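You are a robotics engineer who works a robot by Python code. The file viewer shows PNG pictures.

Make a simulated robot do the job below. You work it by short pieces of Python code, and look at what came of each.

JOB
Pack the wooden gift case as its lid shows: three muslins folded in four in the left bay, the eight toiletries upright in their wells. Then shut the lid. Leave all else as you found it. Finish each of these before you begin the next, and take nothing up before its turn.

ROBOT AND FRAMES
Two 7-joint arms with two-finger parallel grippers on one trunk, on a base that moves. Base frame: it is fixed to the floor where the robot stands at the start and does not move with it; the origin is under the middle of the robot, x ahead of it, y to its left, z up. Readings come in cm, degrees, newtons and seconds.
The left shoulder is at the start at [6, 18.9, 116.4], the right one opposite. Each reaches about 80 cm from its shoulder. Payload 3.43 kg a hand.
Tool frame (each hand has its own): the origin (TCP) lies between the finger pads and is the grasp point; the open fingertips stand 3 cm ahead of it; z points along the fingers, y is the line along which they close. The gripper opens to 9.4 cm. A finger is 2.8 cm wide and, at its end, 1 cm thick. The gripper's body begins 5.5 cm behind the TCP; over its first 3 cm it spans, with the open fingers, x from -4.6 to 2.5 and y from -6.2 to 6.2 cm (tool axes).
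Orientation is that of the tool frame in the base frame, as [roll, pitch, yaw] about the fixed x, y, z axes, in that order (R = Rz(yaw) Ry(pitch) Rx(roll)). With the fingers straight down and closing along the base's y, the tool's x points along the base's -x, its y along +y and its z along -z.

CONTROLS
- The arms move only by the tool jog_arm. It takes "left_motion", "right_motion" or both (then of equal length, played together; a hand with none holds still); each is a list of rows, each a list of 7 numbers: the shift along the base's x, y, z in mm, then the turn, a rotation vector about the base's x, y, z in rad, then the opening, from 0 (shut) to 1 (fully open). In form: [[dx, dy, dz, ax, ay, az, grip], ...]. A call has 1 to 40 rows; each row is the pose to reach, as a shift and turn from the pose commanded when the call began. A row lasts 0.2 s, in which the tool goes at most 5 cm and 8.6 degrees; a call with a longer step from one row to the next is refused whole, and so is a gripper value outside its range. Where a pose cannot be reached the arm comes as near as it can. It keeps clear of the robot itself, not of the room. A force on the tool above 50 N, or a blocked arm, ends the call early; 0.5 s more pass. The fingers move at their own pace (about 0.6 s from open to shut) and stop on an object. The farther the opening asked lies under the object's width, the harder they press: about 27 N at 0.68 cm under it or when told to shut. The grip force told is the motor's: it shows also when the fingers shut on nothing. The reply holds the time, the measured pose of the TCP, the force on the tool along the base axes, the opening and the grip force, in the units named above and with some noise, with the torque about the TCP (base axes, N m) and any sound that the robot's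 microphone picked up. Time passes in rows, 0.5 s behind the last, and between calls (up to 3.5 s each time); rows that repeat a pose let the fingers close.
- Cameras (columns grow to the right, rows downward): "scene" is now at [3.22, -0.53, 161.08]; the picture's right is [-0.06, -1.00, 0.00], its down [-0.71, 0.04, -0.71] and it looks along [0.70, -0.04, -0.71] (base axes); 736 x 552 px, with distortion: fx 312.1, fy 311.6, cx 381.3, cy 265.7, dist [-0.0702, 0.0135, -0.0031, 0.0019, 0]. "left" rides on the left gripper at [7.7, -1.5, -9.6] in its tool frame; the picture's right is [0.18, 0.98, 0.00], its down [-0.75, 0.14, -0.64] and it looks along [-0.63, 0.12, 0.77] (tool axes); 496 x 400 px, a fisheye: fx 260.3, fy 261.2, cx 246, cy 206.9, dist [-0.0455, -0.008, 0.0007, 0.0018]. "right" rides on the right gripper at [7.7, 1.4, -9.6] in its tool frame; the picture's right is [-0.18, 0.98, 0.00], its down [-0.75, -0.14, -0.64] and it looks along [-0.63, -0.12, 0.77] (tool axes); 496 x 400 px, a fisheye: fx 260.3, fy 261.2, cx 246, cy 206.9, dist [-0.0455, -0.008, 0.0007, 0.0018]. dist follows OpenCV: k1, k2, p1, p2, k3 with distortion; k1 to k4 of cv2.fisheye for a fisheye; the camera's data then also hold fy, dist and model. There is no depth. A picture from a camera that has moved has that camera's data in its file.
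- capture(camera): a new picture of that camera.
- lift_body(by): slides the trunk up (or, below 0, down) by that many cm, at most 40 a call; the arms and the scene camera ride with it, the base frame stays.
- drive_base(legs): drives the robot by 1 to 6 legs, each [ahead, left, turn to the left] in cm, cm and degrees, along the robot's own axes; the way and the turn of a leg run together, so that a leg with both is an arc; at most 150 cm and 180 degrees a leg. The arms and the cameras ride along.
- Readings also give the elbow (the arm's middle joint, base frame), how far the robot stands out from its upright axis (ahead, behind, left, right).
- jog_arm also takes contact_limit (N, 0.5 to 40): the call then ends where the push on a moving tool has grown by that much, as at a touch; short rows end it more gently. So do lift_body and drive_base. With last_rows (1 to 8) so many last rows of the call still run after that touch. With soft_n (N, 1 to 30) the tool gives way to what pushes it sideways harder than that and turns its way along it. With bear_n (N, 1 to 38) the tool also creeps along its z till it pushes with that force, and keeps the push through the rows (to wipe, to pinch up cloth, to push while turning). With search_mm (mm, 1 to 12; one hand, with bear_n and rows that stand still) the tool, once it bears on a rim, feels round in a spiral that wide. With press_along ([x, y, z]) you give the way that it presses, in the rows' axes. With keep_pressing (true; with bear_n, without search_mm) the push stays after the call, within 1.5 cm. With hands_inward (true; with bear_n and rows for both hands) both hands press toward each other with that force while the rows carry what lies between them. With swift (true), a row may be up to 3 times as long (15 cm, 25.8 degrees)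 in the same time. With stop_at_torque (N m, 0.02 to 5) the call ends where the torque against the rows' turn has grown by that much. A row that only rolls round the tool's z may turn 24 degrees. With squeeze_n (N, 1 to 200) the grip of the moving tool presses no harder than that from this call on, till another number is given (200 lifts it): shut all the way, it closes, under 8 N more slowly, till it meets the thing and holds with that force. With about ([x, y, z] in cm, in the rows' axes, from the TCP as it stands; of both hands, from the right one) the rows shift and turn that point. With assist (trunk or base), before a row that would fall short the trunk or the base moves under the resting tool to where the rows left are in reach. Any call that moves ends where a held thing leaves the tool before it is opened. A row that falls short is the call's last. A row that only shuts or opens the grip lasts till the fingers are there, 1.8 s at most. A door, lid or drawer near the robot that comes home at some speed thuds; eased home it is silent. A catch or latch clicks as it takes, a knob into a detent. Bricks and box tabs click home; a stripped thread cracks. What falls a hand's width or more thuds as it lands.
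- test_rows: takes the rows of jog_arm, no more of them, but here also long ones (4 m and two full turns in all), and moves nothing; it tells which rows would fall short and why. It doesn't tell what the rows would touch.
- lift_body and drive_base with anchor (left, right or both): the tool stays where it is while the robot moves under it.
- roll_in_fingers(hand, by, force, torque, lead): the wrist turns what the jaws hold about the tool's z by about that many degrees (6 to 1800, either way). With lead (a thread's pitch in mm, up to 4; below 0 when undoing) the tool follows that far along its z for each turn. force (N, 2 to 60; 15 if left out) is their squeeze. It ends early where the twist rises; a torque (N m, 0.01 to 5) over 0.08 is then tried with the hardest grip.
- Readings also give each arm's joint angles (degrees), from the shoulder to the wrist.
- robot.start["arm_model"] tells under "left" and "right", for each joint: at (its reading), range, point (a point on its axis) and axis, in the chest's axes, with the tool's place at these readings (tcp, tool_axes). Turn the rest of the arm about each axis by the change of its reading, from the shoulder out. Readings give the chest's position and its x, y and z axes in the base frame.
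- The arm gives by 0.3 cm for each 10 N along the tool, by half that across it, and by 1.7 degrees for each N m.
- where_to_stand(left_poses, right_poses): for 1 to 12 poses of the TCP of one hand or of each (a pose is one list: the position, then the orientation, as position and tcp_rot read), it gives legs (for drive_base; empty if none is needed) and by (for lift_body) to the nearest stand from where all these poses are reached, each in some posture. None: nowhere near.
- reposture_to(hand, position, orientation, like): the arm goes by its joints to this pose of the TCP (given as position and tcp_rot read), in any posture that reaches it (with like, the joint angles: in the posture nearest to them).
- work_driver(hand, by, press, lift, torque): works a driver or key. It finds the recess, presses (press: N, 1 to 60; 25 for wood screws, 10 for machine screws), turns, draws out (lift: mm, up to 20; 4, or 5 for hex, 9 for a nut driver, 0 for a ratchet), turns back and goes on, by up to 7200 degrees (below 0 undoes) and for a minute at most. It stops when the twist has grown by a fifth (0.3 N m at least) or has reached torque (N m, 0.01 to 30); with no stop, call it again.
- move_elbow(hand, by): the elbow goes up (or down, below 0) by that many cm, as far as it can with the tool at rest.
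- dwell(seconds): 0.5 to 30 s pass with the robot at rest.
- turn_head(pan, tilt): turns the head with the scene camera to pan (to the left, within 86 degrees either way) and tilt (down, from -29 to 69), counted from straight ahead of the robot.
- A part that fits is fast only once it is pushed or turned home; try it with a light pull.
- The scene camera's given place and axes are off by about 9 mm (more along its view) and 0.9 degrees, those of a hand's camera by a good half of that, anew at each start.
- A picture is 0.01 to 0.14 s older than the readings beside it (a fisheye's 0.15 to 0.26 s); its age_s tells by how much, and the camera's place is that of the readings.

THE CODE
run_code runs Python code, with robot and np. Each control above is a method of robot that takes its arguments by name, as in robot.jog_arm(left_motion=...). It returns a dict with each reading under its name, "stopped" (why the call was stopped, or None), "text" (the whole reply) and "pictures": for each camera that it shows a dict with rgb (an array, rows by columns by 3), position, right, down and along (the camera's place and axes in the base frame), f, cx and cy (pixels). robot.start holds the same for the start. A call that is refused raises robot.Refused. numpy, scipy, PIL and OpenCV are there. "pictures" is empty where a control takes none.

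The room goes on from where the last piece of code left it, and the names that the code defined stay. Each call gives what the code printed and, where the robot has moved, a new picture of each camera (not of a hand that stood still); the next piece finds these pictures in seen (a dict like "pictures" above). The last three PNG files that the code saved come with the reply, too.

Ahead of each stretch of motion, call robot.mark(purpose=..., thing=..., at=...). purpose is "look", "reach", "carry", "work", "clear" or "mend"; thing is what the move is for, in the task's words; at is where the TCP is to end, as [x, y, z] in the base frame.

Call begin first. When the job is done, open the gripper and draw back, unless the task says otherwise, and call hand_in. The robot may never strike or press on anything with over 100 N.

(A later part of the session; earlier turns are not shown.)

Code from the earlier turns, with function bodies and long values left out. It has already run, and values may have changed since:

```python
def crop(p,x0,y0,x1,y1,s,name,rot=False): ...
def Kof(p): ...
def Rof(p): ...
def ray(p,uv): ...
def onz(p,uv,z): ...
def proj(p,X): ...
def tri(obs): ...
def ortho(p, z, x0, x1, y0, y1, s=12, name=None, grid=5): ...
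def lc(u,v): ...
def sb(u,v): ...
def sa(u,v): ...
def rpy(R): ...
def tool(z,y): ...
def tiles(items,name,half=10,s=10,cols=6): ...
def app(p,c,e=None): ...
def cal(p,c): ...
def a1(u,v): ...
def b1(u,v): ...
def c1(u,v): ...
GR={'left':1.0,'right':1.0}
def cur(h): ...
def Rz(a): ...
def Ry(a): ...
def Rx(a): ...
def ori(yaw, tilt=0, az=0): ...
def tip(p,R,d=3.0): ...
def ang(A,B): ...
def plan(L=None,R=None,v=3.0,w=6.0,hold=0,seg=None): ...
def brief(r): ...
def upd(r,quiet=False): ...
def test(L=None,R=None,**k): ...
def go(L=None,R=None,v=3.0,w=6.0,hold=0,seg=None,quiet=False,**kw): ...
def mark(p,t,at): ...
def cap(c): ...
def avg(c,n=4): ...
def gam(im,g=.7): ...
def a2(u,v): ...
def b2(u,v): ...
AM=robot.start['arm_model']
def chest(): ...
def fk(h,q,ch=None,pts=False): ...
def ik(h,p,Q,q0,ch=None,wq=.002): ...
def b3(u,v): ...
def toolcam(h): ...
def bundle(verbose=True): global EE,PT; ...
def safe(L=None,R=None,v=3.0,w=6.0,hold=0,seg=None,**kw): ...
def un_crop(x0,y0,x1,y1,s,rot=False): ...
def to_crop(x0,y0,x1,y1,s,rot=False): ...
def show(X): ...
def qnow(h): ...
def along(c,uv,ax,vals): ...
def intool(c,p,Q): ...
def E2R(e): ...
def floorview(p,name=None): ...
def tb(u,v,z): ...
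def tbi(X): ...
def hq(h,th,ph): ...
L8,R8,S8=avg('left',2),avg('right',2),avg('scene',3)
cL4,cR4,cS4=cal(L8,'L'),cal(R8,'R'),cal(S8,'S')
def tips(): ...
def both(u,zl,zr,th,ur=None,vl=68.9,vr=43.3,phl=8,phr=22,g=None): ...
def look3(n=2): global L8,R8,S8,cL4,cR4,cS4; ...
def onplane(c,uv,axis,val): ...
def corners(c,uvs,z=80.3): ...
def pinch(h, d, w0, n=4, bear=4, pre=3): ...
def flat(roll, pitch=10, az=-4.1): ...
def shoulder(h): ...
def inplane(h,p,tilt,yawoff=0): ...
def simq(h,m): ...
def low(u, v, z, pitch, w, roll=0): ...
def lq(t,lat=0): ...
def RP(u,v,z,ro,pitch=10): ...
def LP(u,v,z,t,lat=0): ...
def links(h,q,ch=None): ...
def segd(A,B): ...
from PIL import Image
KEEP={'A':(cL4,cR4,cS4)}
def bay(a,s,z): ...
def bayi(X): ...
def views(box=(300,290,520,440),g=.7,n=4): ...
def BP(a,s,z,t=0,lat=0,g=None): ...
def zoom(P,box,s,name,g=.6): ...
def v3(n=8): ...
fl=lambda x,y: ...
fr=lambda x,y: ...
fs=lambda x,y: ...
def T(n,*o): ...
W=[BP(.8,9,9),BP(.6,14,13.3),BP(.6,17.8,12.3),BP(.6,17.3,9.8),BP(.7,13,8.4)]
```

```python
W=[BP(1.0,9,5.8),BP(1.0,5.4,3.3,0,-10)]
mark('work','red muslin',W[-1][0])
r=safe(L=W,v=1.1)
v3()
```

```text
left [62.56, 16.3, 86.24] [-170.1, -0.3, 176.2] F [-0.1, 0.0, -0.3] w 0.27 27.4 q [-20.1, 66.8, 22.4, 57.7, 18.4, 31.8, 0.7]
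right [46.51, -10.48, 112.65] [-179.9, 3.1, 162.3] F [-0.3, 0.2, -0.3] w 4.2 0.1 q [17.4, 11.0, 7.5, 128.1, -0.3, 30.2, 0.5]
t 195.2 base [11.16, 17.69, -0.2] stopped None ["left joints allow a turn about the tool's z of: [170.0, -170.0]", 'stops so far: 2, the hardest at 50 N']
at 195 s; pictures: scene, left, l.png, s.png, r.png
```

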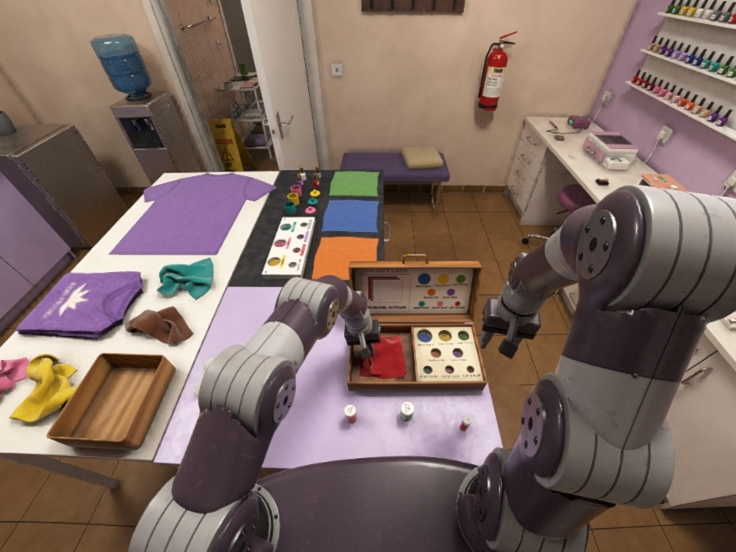

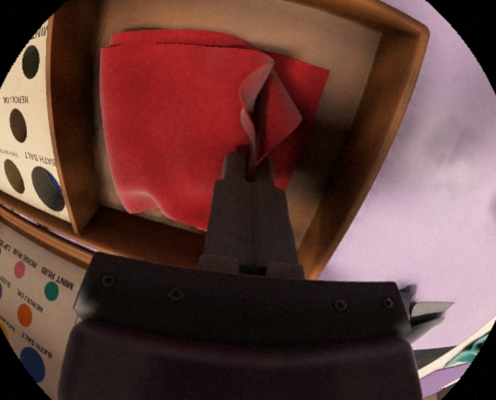

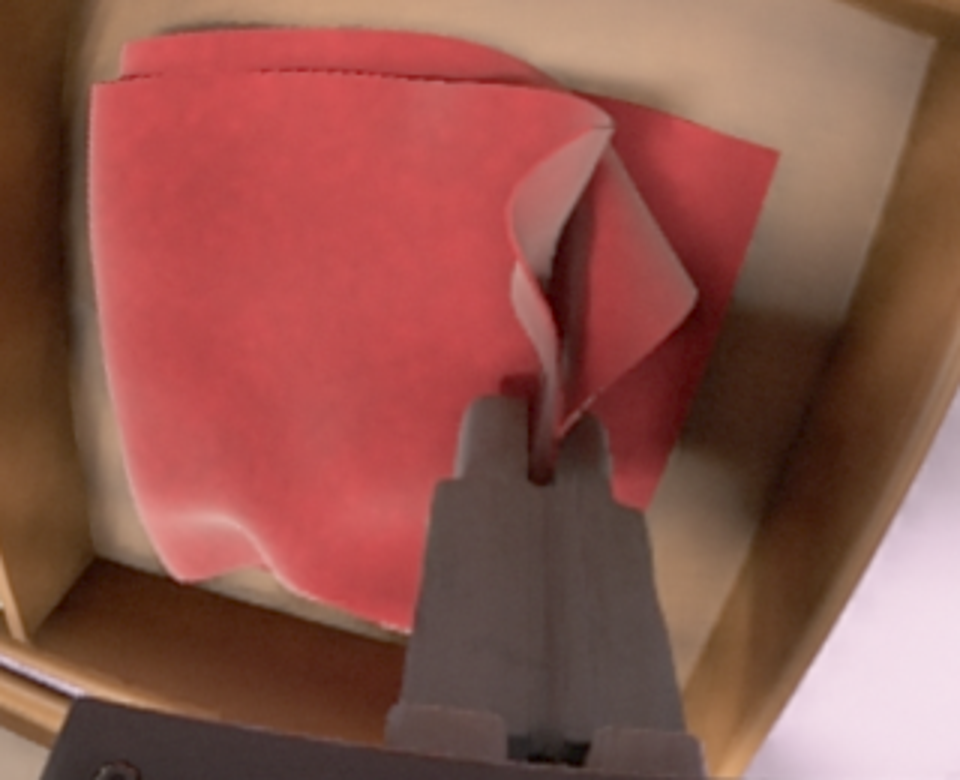

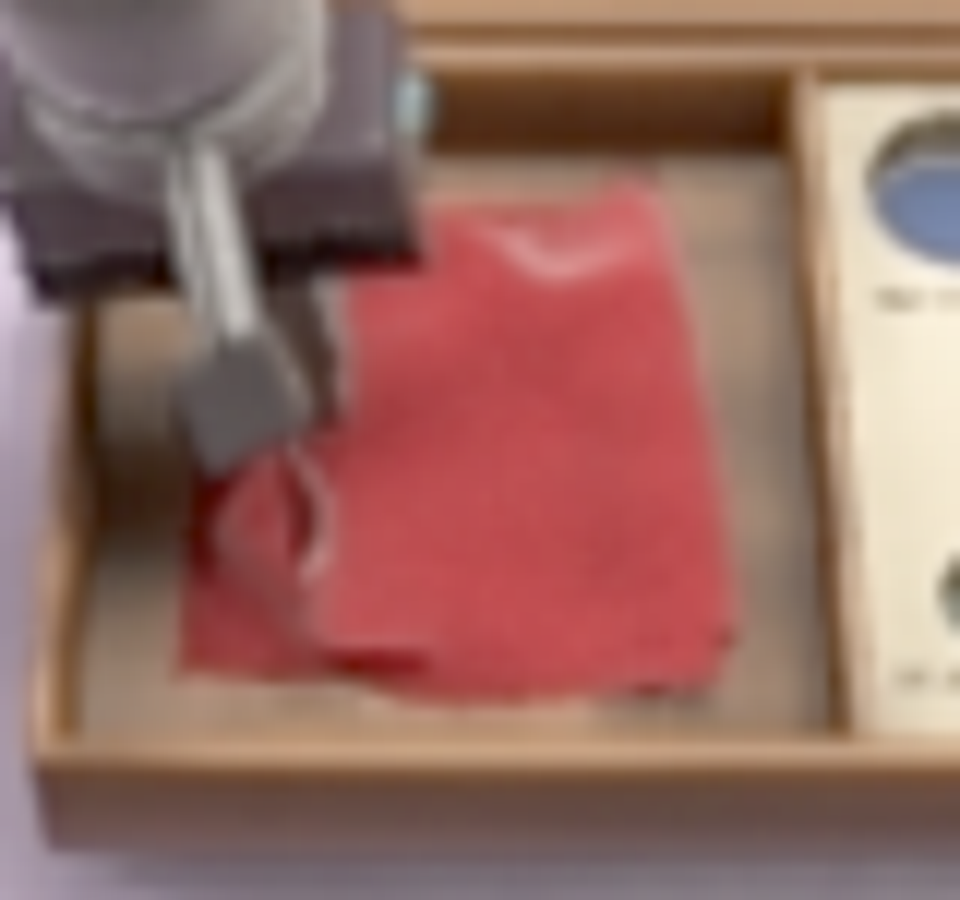

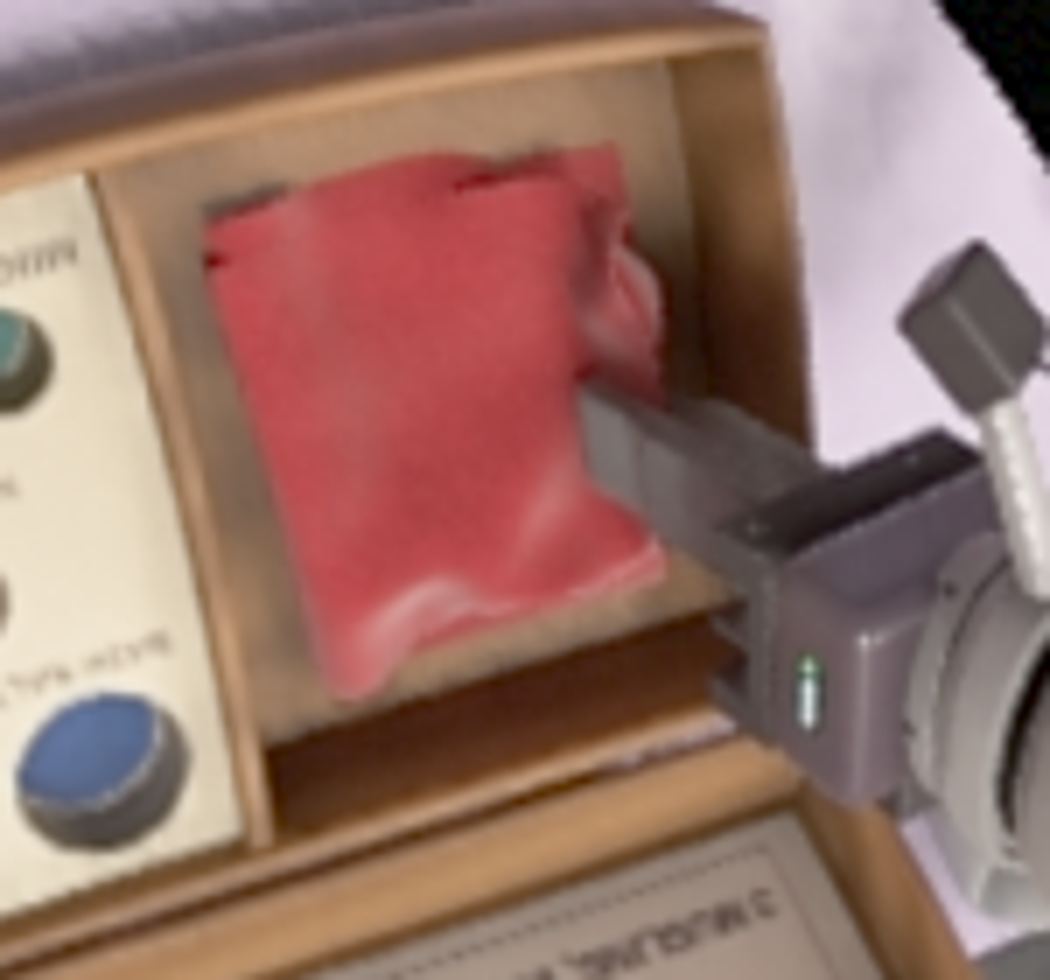

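```python
W=[BP(.8,5.2,2.3,0,-19,0),BP(.8,5.2,2.3,0,-19,.25),BP(.8,3.4,5.8,0,-19,.25),BP(.8,1.5,13,0,-10,.35)]
mark('clear','red muslin',W[-1][0])
r=safe(L=W,seg=[2,3,3,3])
v3()
```

```text
left [62.52, 20.15, 96.04] [-169.8, 0.2, 175.9] F [0.1, 0.3, -0.3] w 3.21 0.0 q [-15.6, 48.1, 25.4, 70.3, 17.6, 35.1, -2.8]
right [46.52, -10.45, 112.66] [-179.9, 3.1, 162.3] F [-0.6, -0.1, -0.2] w 4.2 0.1 q [17.3, 11.0, 7.5, 128.0, -0.3, 30.2, 0.6]
t 197.9 base [11.16, 17.7, -0.2] stopped None ["left joints allow a turn about the tool's z of: [170.0, -170.0]", 'stops so far: 2, the hardest at 50 N']
at 198 s; pictures: scene, left, l.png, s.png, r.png
```

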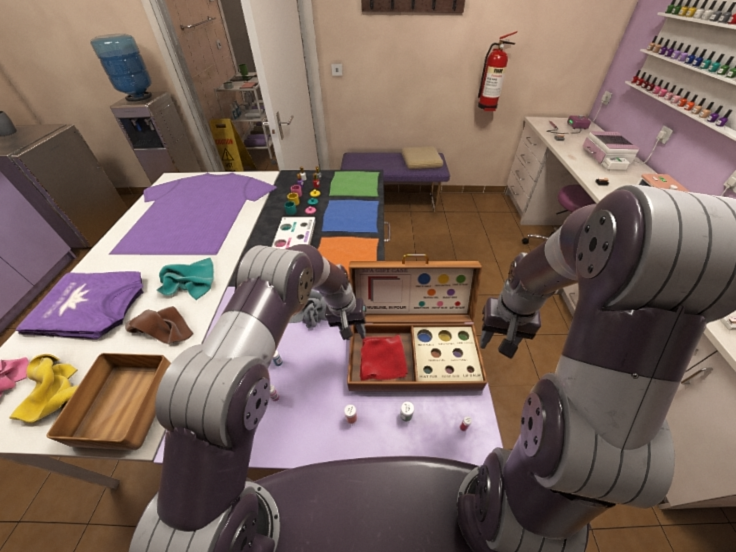

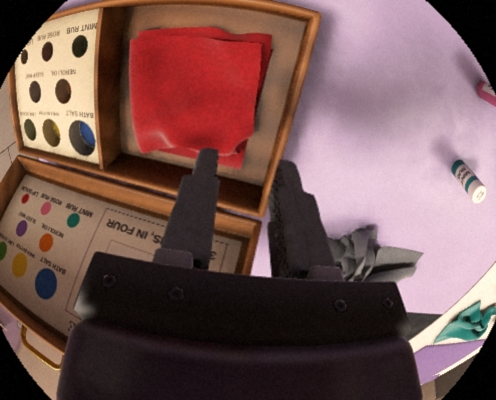

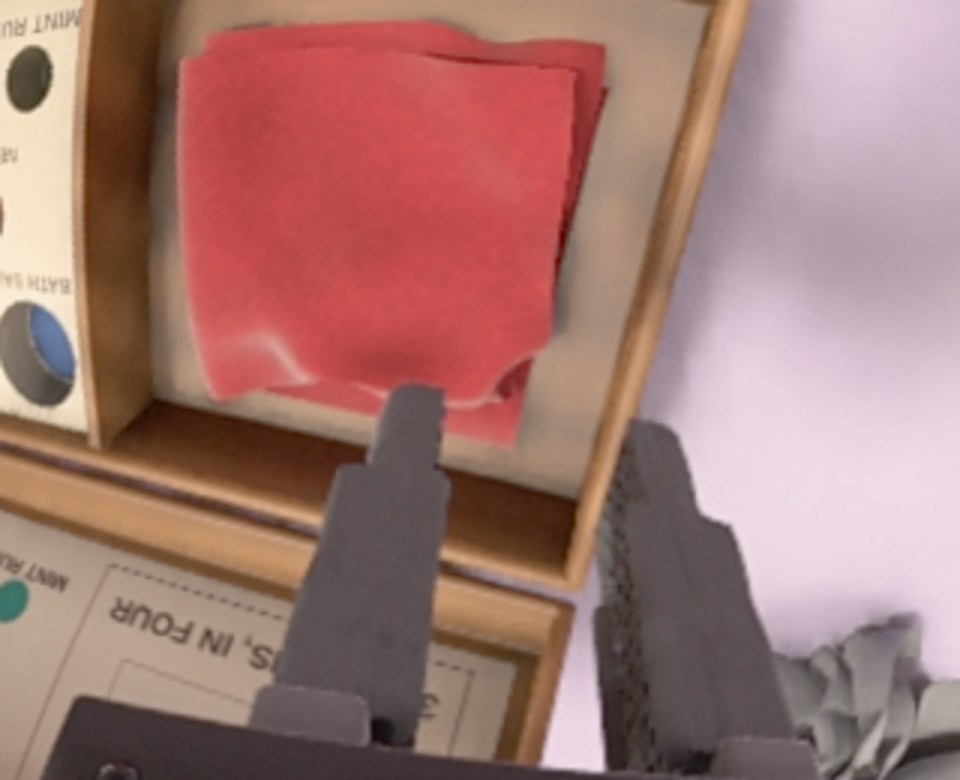

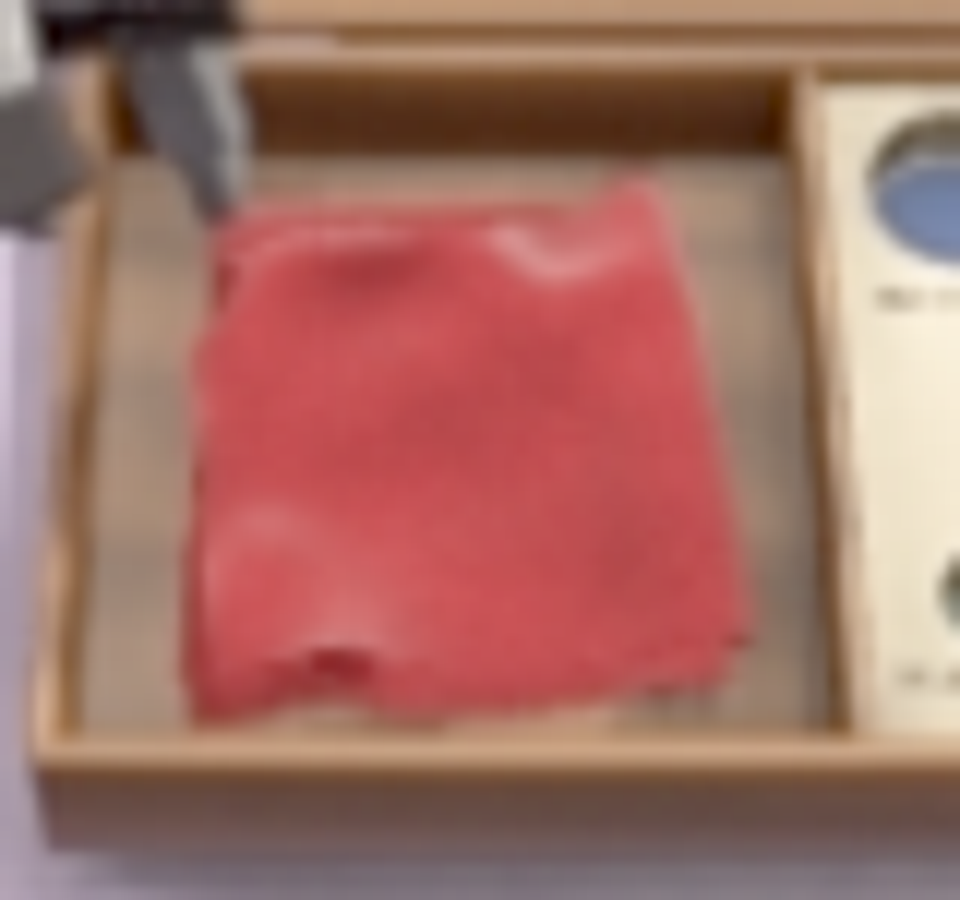

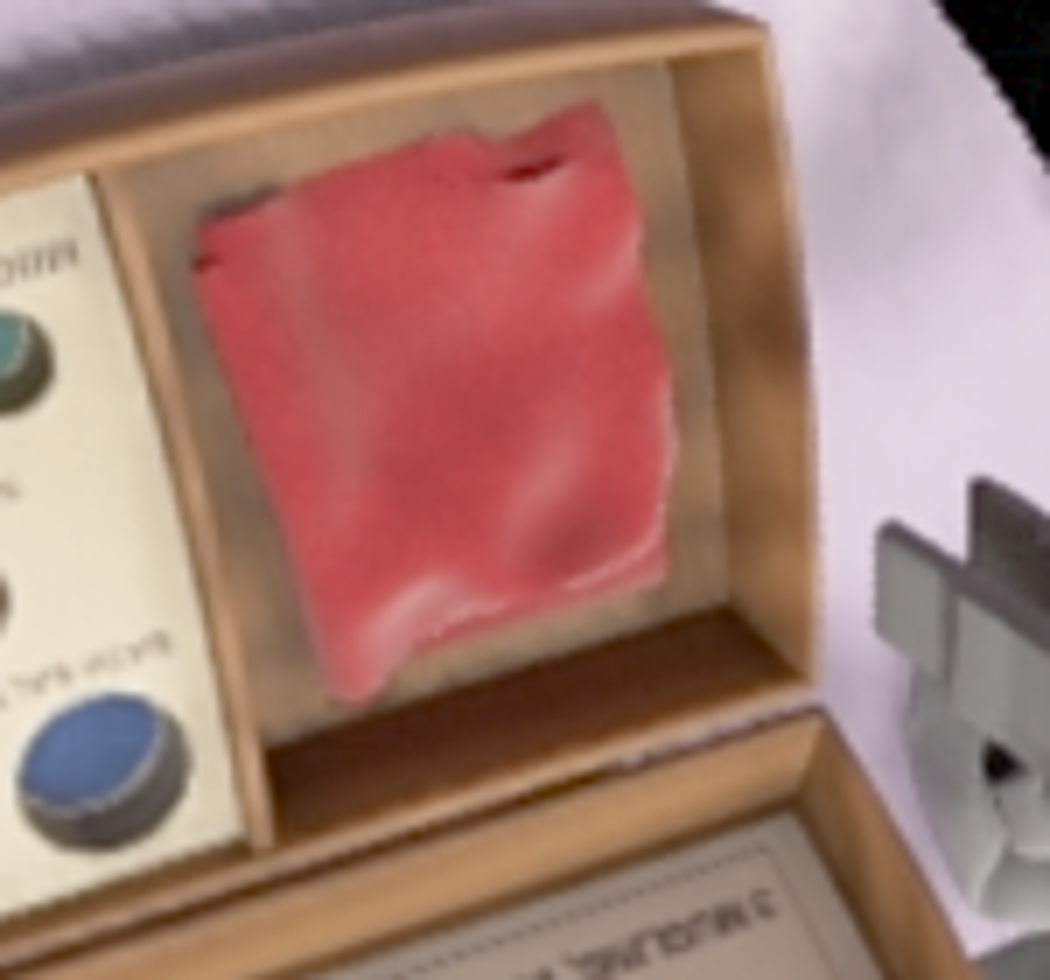

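```python
def g2(P,g=.7):
    P=dict(P);P['rgb']=np.uint8(255*(np.clip(P['rgb'],0,255)/255.)**g);return P
a=ortho(g2(KEEP['B'][0]),80.4,68,98,24,54,s=24);b=ortho(g2(KEEP['C'][0]),80.4,68,98,24,54,s=24)
Image.fromarray(np.hstack([a,b])).save('o1.png')
ortho(g2(KEEP['A'][0],1),80.3,30,72,15,75,s=18,name='o2.png')
ortho(g2(KEEP['A'][2],1),80.3,30,98,15,75,s=14,name='o3.png')
print(tbi([43.94,21.92,80]),tbi([51.05,43.68,80]),tbi([61.82,44.2,80]))
```

```text
[12.4 39.5  0. ] [17.9 61.7  0. ] [28.6 63.   0. ]
at 198 s; pictures: o1.png, o2.png, o3.png
```

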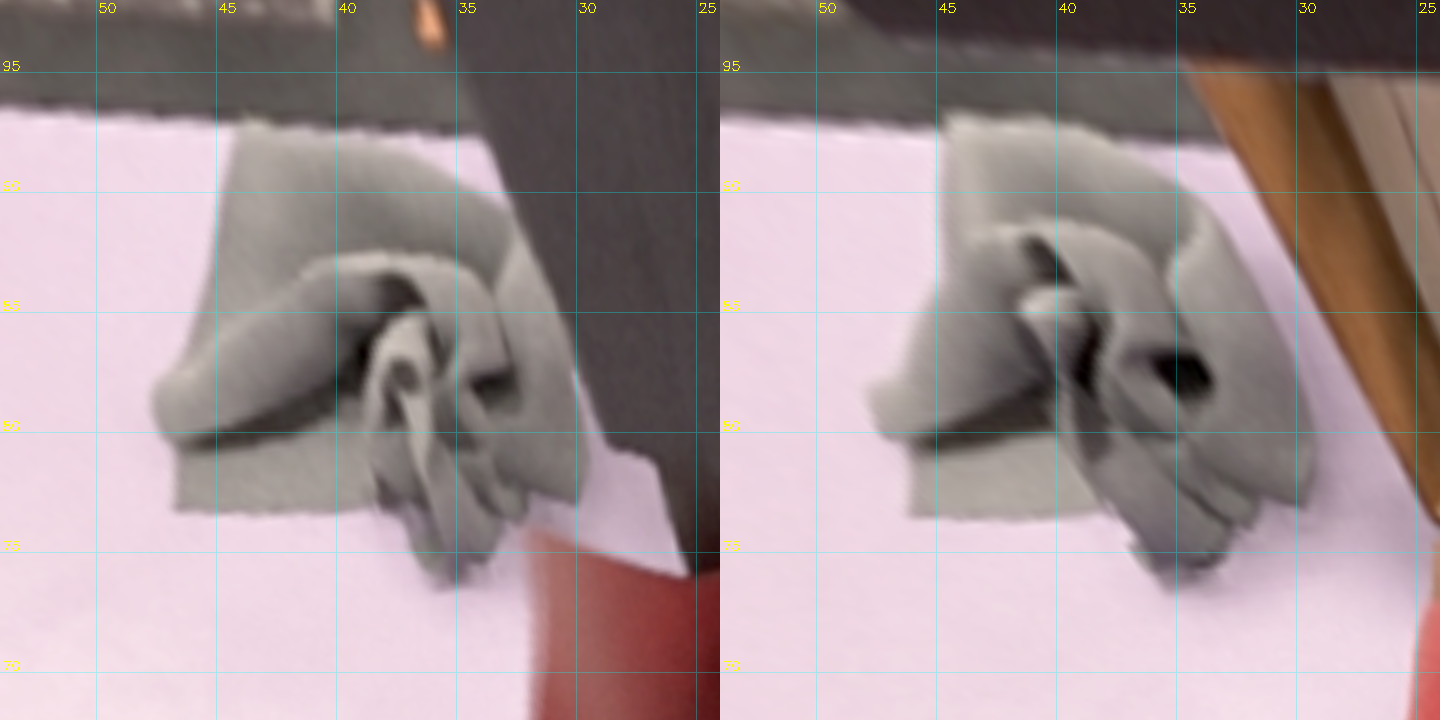

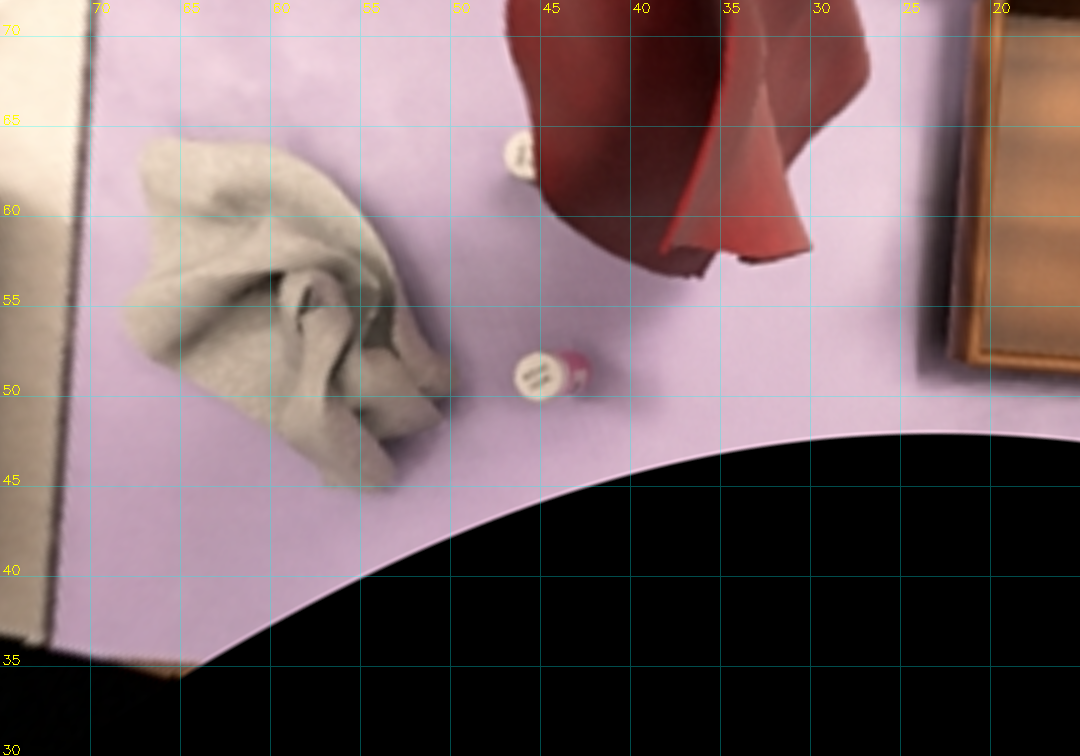

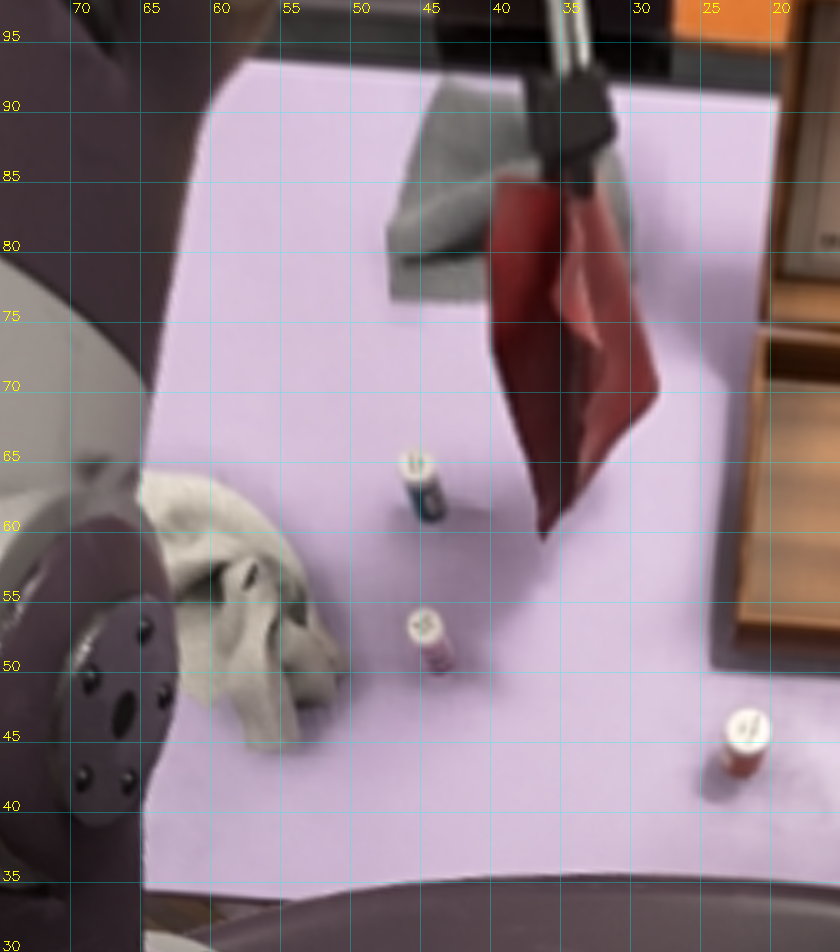

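```python
c0,C0=chest();print(c0,AM['left']['range'])
for bx,by,hd,dz in [(13,28,0,0),(14.5,28,0,0),(14.5,28,0,-4),(14.5,28,0,4),(14,30,-12,0),(14,30,-12,-4)]:
    ch=(np.array([bx,by,c0[2]+dz]),Rz(hd));q=qnow('left');print(bx,by,hd,dz,end=' ')
    for P in [(77.8,45.5,83.3),(77.8,45.5,90)]:
        q,e=ik('left',np.array(P,float),ori(0),q,ch);print(q,e,end=' ')
    print()
print(robot.where_to_stand(left_poses=[[77.8,45.5,83.3,180,0,180],[77.8,45.5,88,180,0,180]])['text'])
```

```text
[ 11.64  17.54 124.31] [[-129.0, 129.0], [-18.0, 155.0], [-26.0, 95.0], [2.0, 147.0], [-164.0, 164.0], [-115.0, 55.0], [-172.0, 172.0]]
13 28 0 0 [ -1. 106. -12.  28.   0.  55.   1.] 2.68 [ -1.  94. -12.  41.   0.  55.   1.] 1.83 
14.5 28 0 0 [ -1. 105. -12.  30.   0.  55.   1.] 1.57 [ -1.  93. -12.  43.   0.  55.   1.] 0.81 
14.5 28 0 -4 [ -1.  98. -12.  38.   0.  55.   1.] 0.98 [ -1.  86. -12.  50.   0.  55.   1.] 0.83 
14.5 28 0 4 [ -1. 113. -12.  22.   0.  55.   1.] 2.6 [ -1. 100. -12.  35.   0.  55.   1.] 1.13 
14 30 -12 0 [10. 92.  4. 34.  0. 50.  2.] 0.0 [10. 77.  8. 46.  0. 49.  2.] 0.0 
14 30 -12 -4 [10. 82.  9. 41.  0. 49.  2.] 0.0 [10. 70. 11. 49.  0. 50.  2.] 0.0 
legs: [[15.0, 0.0, 0.0]]
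by: -10.0
at 198 s; pictures: scene
```

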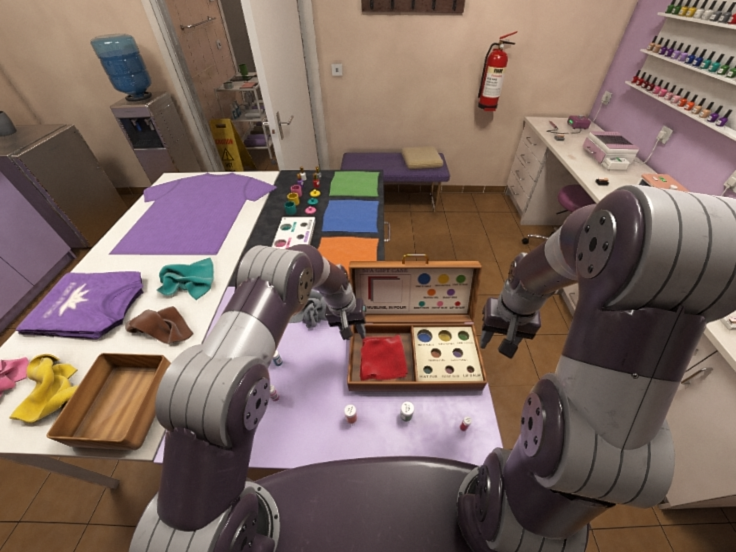

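```python
mark('reach','grey muslin',(77.7,46,88))
r=upd(robot.drive_base(legs=[[3.2,12.3,-10]]))
W=[((68,37,96),lq(0,-3),.4),((77.5,45.8,88.5),ori(0,1,0),.42)]
r=safe(L=W,v=3)
look3(6);zoom(L8,(100,20,400,300),3,'l.png',.8);ortho(g2(cL4),80.3,70,86,38,54,s=50,name='o1.png',grid=2)
```

```text
left [66.5, 23.12, 95.97] [-170.0, 0.1, 165.9] F [0.3, -0.2, -0.4] w 3.21 0.0 q [-15.7, 48.3, 25.3, 70.2, 17.2, 35.2, -2.3]
right [45.37, -4.22, 112.65] [-179.9, 3.1, 152.3] F [-0.4, 0.3, -0.1] w 4.2 0.2 q [17.3, 11.0, 7.5, 128.1, -0.3, 30.2, 0.6]
t 199.8 base [16.07, 29.56, -10.0] stopped None ['stops so far: 2, the hardest at 50 N']
left [77.49, 45.75, 88.52] [-179.8, 1.0, 179.9] F [-0.1, 0.3, -0.4] w 3.81 0.1 q [8.8, 71.4, 16.3, 49.4, 0.3, 41.8, 1.0]
right [45.35, -4.18, 112.67] [-179.8, 3.1, 152.2] F [-0.3, -0.2, -0.2] w 4.2 0.1 q [17.4, 10.9, 7.5, 128.1, -0.3, 30.2, 0.5]
t 203.0 base [16.06, 29.56, -10.0] stopped None ["left joints allow a turn about the tool's z of: [170.0, -170.0]", 'stops so far: 2, the hardest at 50 N']
at 203 s; pictures: scene, right, left, l.png, o1.png
```

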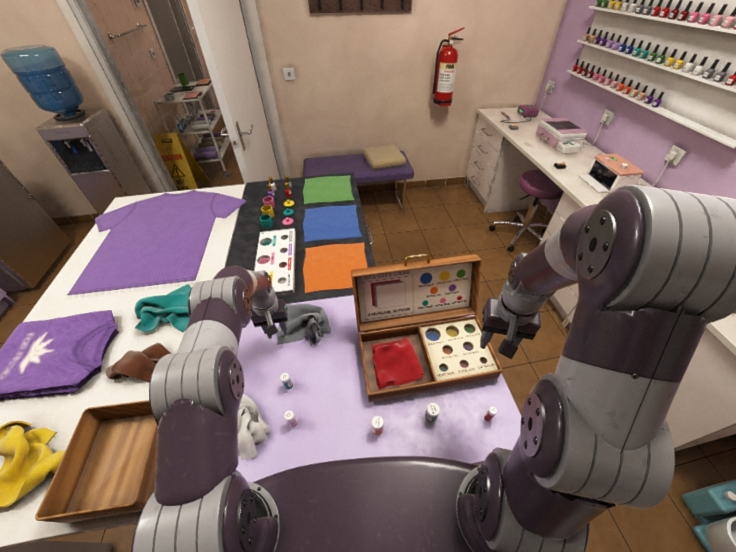

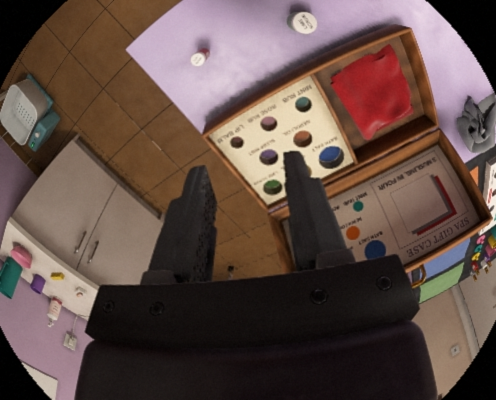

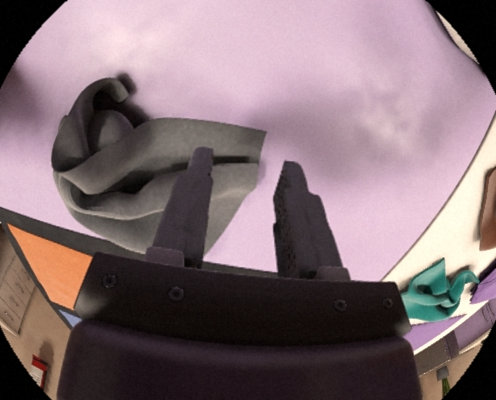

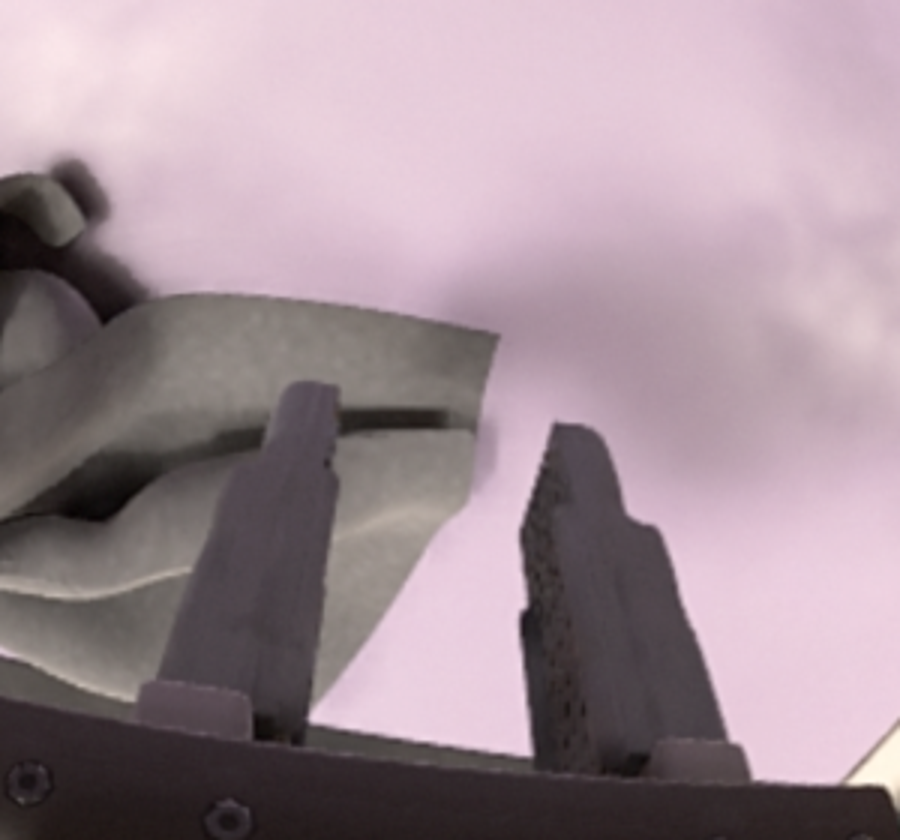

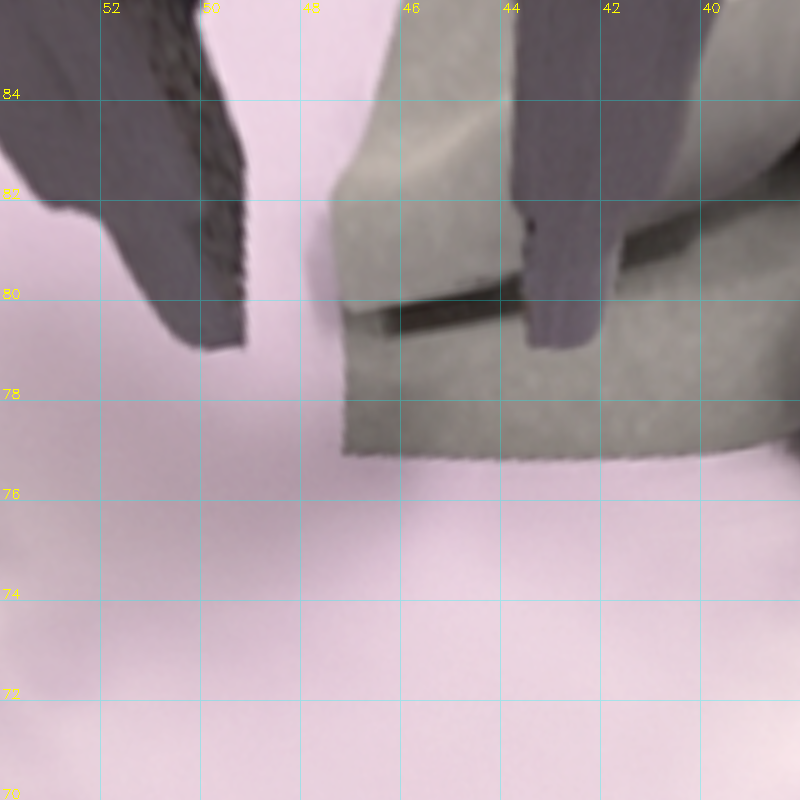

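```python
P=((77.35,46.2,83.65),ori(0,0,0),.42)
mark('reach','grey muslin',P[0])
r=safe(L=[P],v=1.6,contact_limit=8)
r=pinch('left',[0,-1,0],.42,n=7,bear=6,pre=2)
look3(4);zoom(L8,(150,60,350,260),5,'l.png',.7)
```

```text
left [77.39, 46.18, 83.63] [180.0, -0.2, 179.9] F [0.3, 0.3, -0.2] w 3.81 0.0 q [9.2, 82.4, 12.9, 41.3, 0.0, 43.5, 0.9]
right [45.36, -4.18, 112.67] [-179.8, 3.1, 152.2] F [-0.4, -0.1, 0.0] w 4.2 0.1 q [17.4, 10.9, 7.5, 128.1, -0.3, 30.2, 0.5]
t 205.7 base [16.06, 29.56, -10.0] stopped None ["left joints allow a turn about the tool's z of: [170.0, -170.0]", 'stops so far: 2, the hardest at 50 N']
left [77.46, 44.41, 83.31] [179.8, 0.5, -180.0] F [0.8, 1.8, 6.0] w 0.0 21.2 q [7.1, 83.0, 12.8, 40.8, -0.4, 42.8, 3.2]
right [45.33, -4.19, 112.67] [-179.9, 3.1, 152.2] F [0.0, 0.0, -0.3] w 4.2 0.1 q [17.3, 11.0, 7.5, 128.1, -0.3, 30.2, 0.6]
t 208.0 base [16.07, 29.56, -10.0] stopped None ["left joints allow a turn about the tool's z of: [170.0, -170.0]", 'stops so far: 2, the hardest at 50 N']
at 208 s; pictures: scene, left, l.png
```

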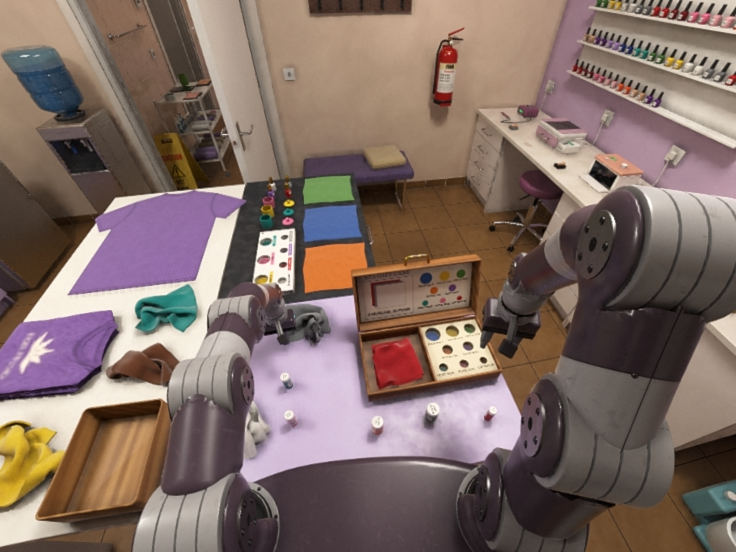

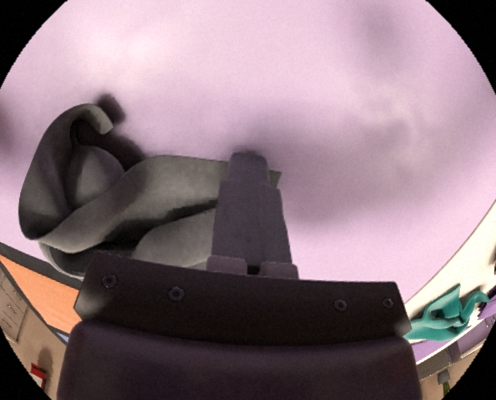

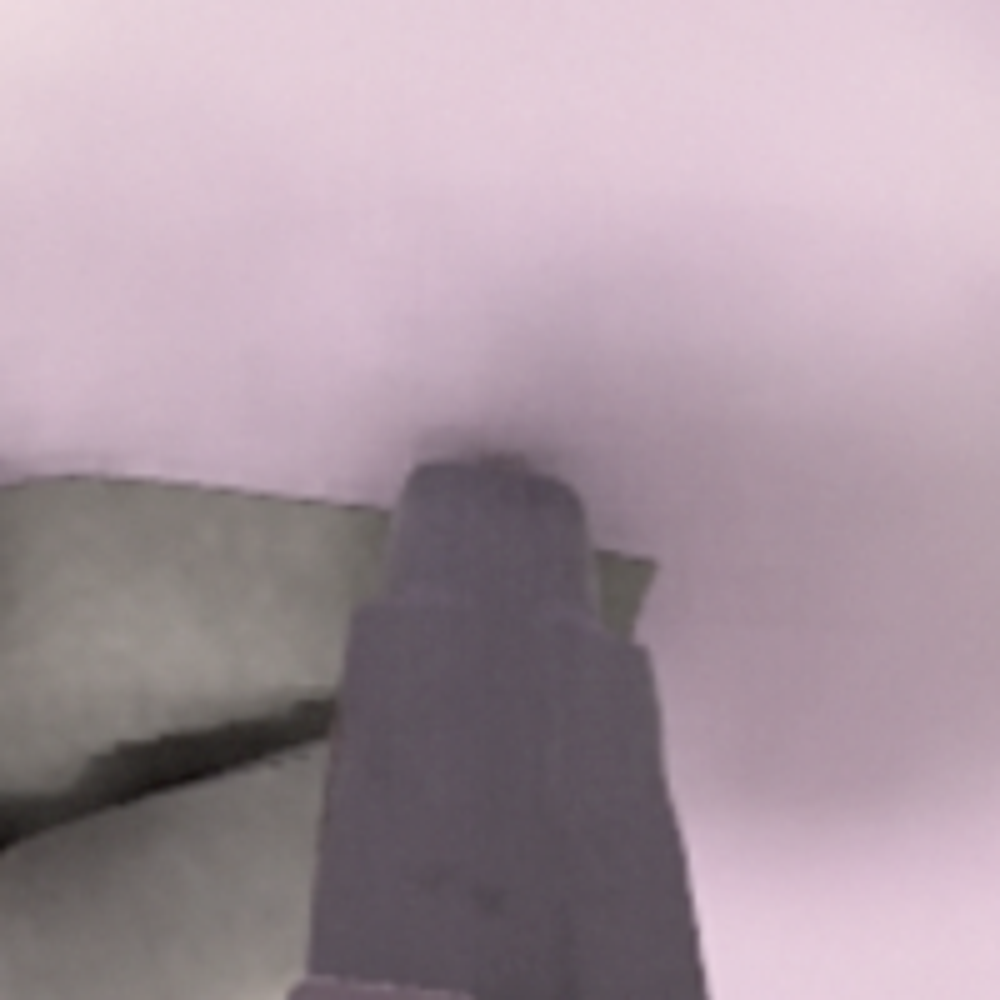

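```python
W=[((77.45,44.4,84.5),ori(0),0.05),((77.6,43.3,84.8),ori(0),.55)]
mark('mend','grey muslin',W[-1][0])
r=safe(L=W,seg=[1.5,2.5])
look3(6);zoom(L8,(130,60,370,260),4,'l.png',.7);ortho(g2(cL4),80.2,72,86,36,52,s=55,name='o1.png',grid=1)
```

```text
left [77.53, 43.25, 84.56] [179.9, -0.5, -180.0] F [-0.1, 0.2, -0.1] w 5.13 0.1 q [6.0, 81.5, 12.6, 41.6, -0.1, 44.7, 4.2]
right [45.36, -4.2, 112.67] [-179.9, 3.1, 152.2] F [0.0, 0.4, -0.3] w 4.2 0.1 q [17.4, 10.9, 7.5, 128.1, -0.3, 30.2, 0.5]
t 209.3 base [16.06, 29.56, -10.0] stopped None ["left joints allow a turn about the tool's z of: [170.0, -160.0]", 'stops so far: 2, the hardest at 50 N']
at 209 s; pictures: scene, left, l.png, o1.png
```

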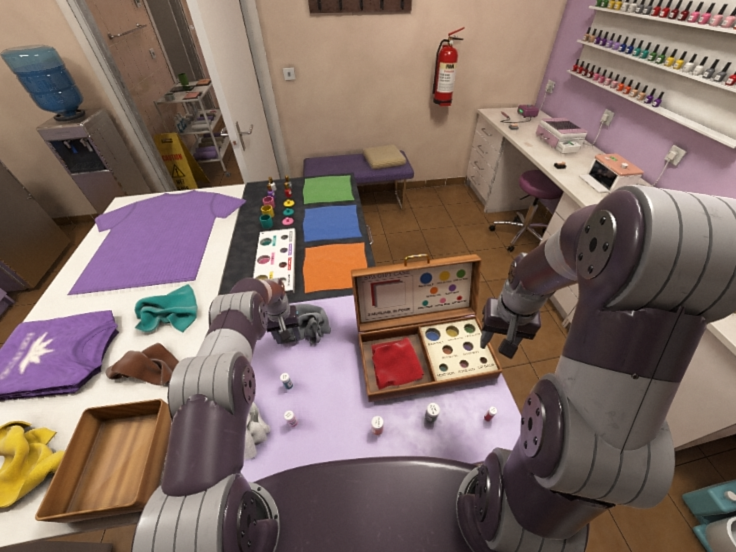

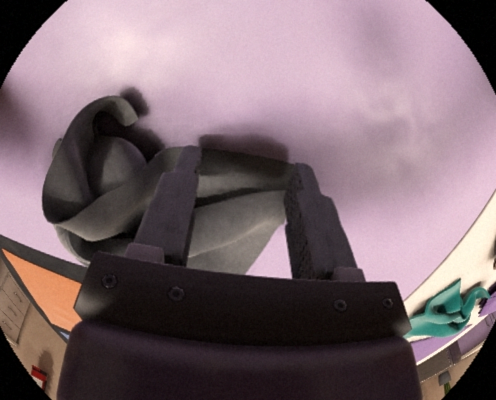

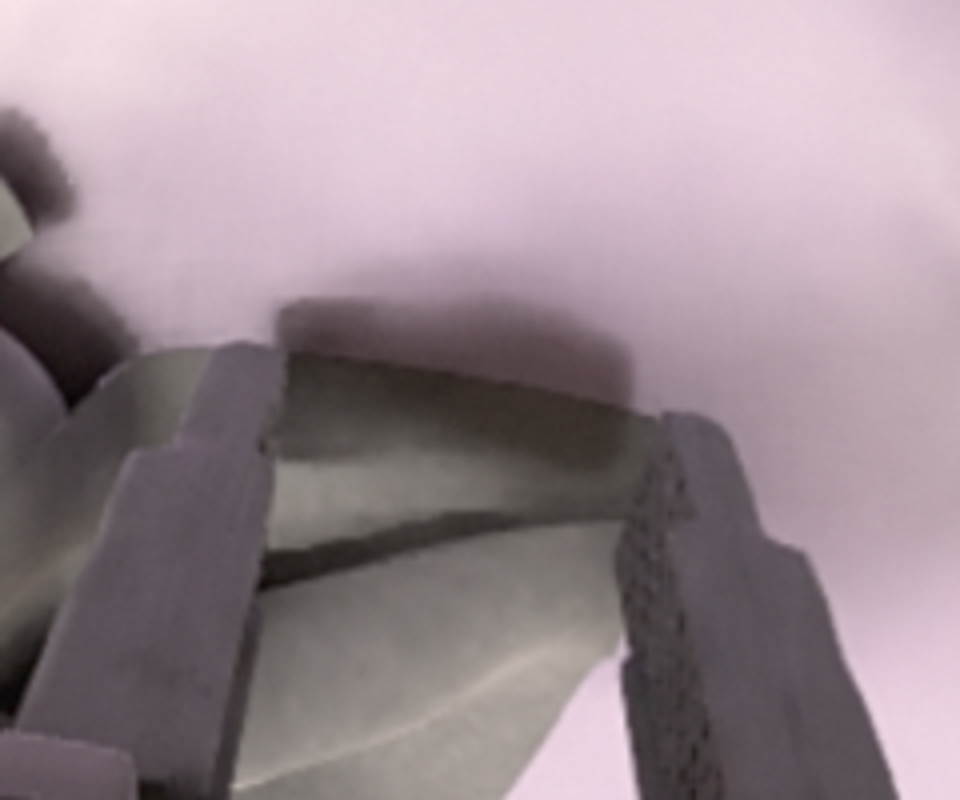

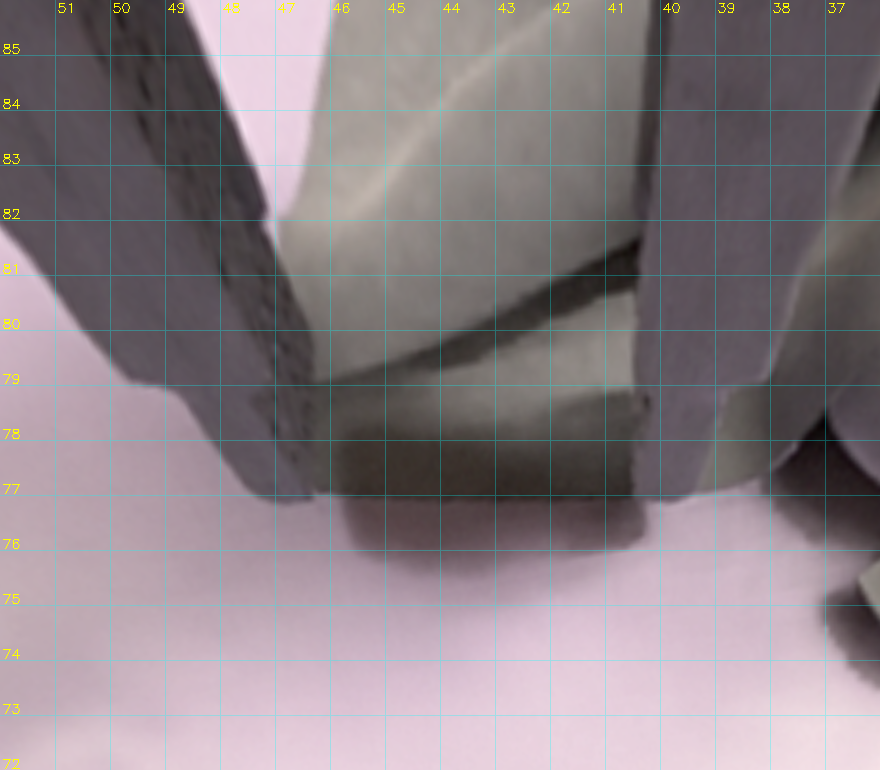

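```python
P=((77.4,43.85,83.5),ori(9),.49)
mark('reach','grey muslin',P[0])
r=safe(L=[P],seg=[2],quiet=True)
rows=[[0,0,0,0,0,0,.49]]*3+[[0,0,0,0,0,0,round(max(.49*(1-i/7),0),3)] for i in range(1,10)]
r=upd(robot.jog_arm(left_motion=rows,bear_n=8));GR['left']=0.
look3(4);zoom(L8,(150,60,350,260),5,'l.png',.7)
```

```text
left [77.52, 43.77, 83.32] [-179.9, 0.3, -170.8] F [0.3, -2.1, 7.6] w 0.21 27.0 q [6.7, 83.7, 12.3, 40.1, 0.1, 43.5, 12.6]
right [45.31, -4.26, 112.65] [-179.9, 3.1, 152.2] F [0.0, -0.1, -0.2] w 4.2 0.0 q [17.3, 11.0, 7.5, 128.0, -0.3, 30.2, 0.6]
t 214.2 base [16.06, 29.55, -10.0] stopped None ["left joints allow a turn about the tool's z of: [180.0, -160.0]", 'stops so far: 2, the hardest at 50 N']
at 214 s; pictures: scene, left, l.png
```

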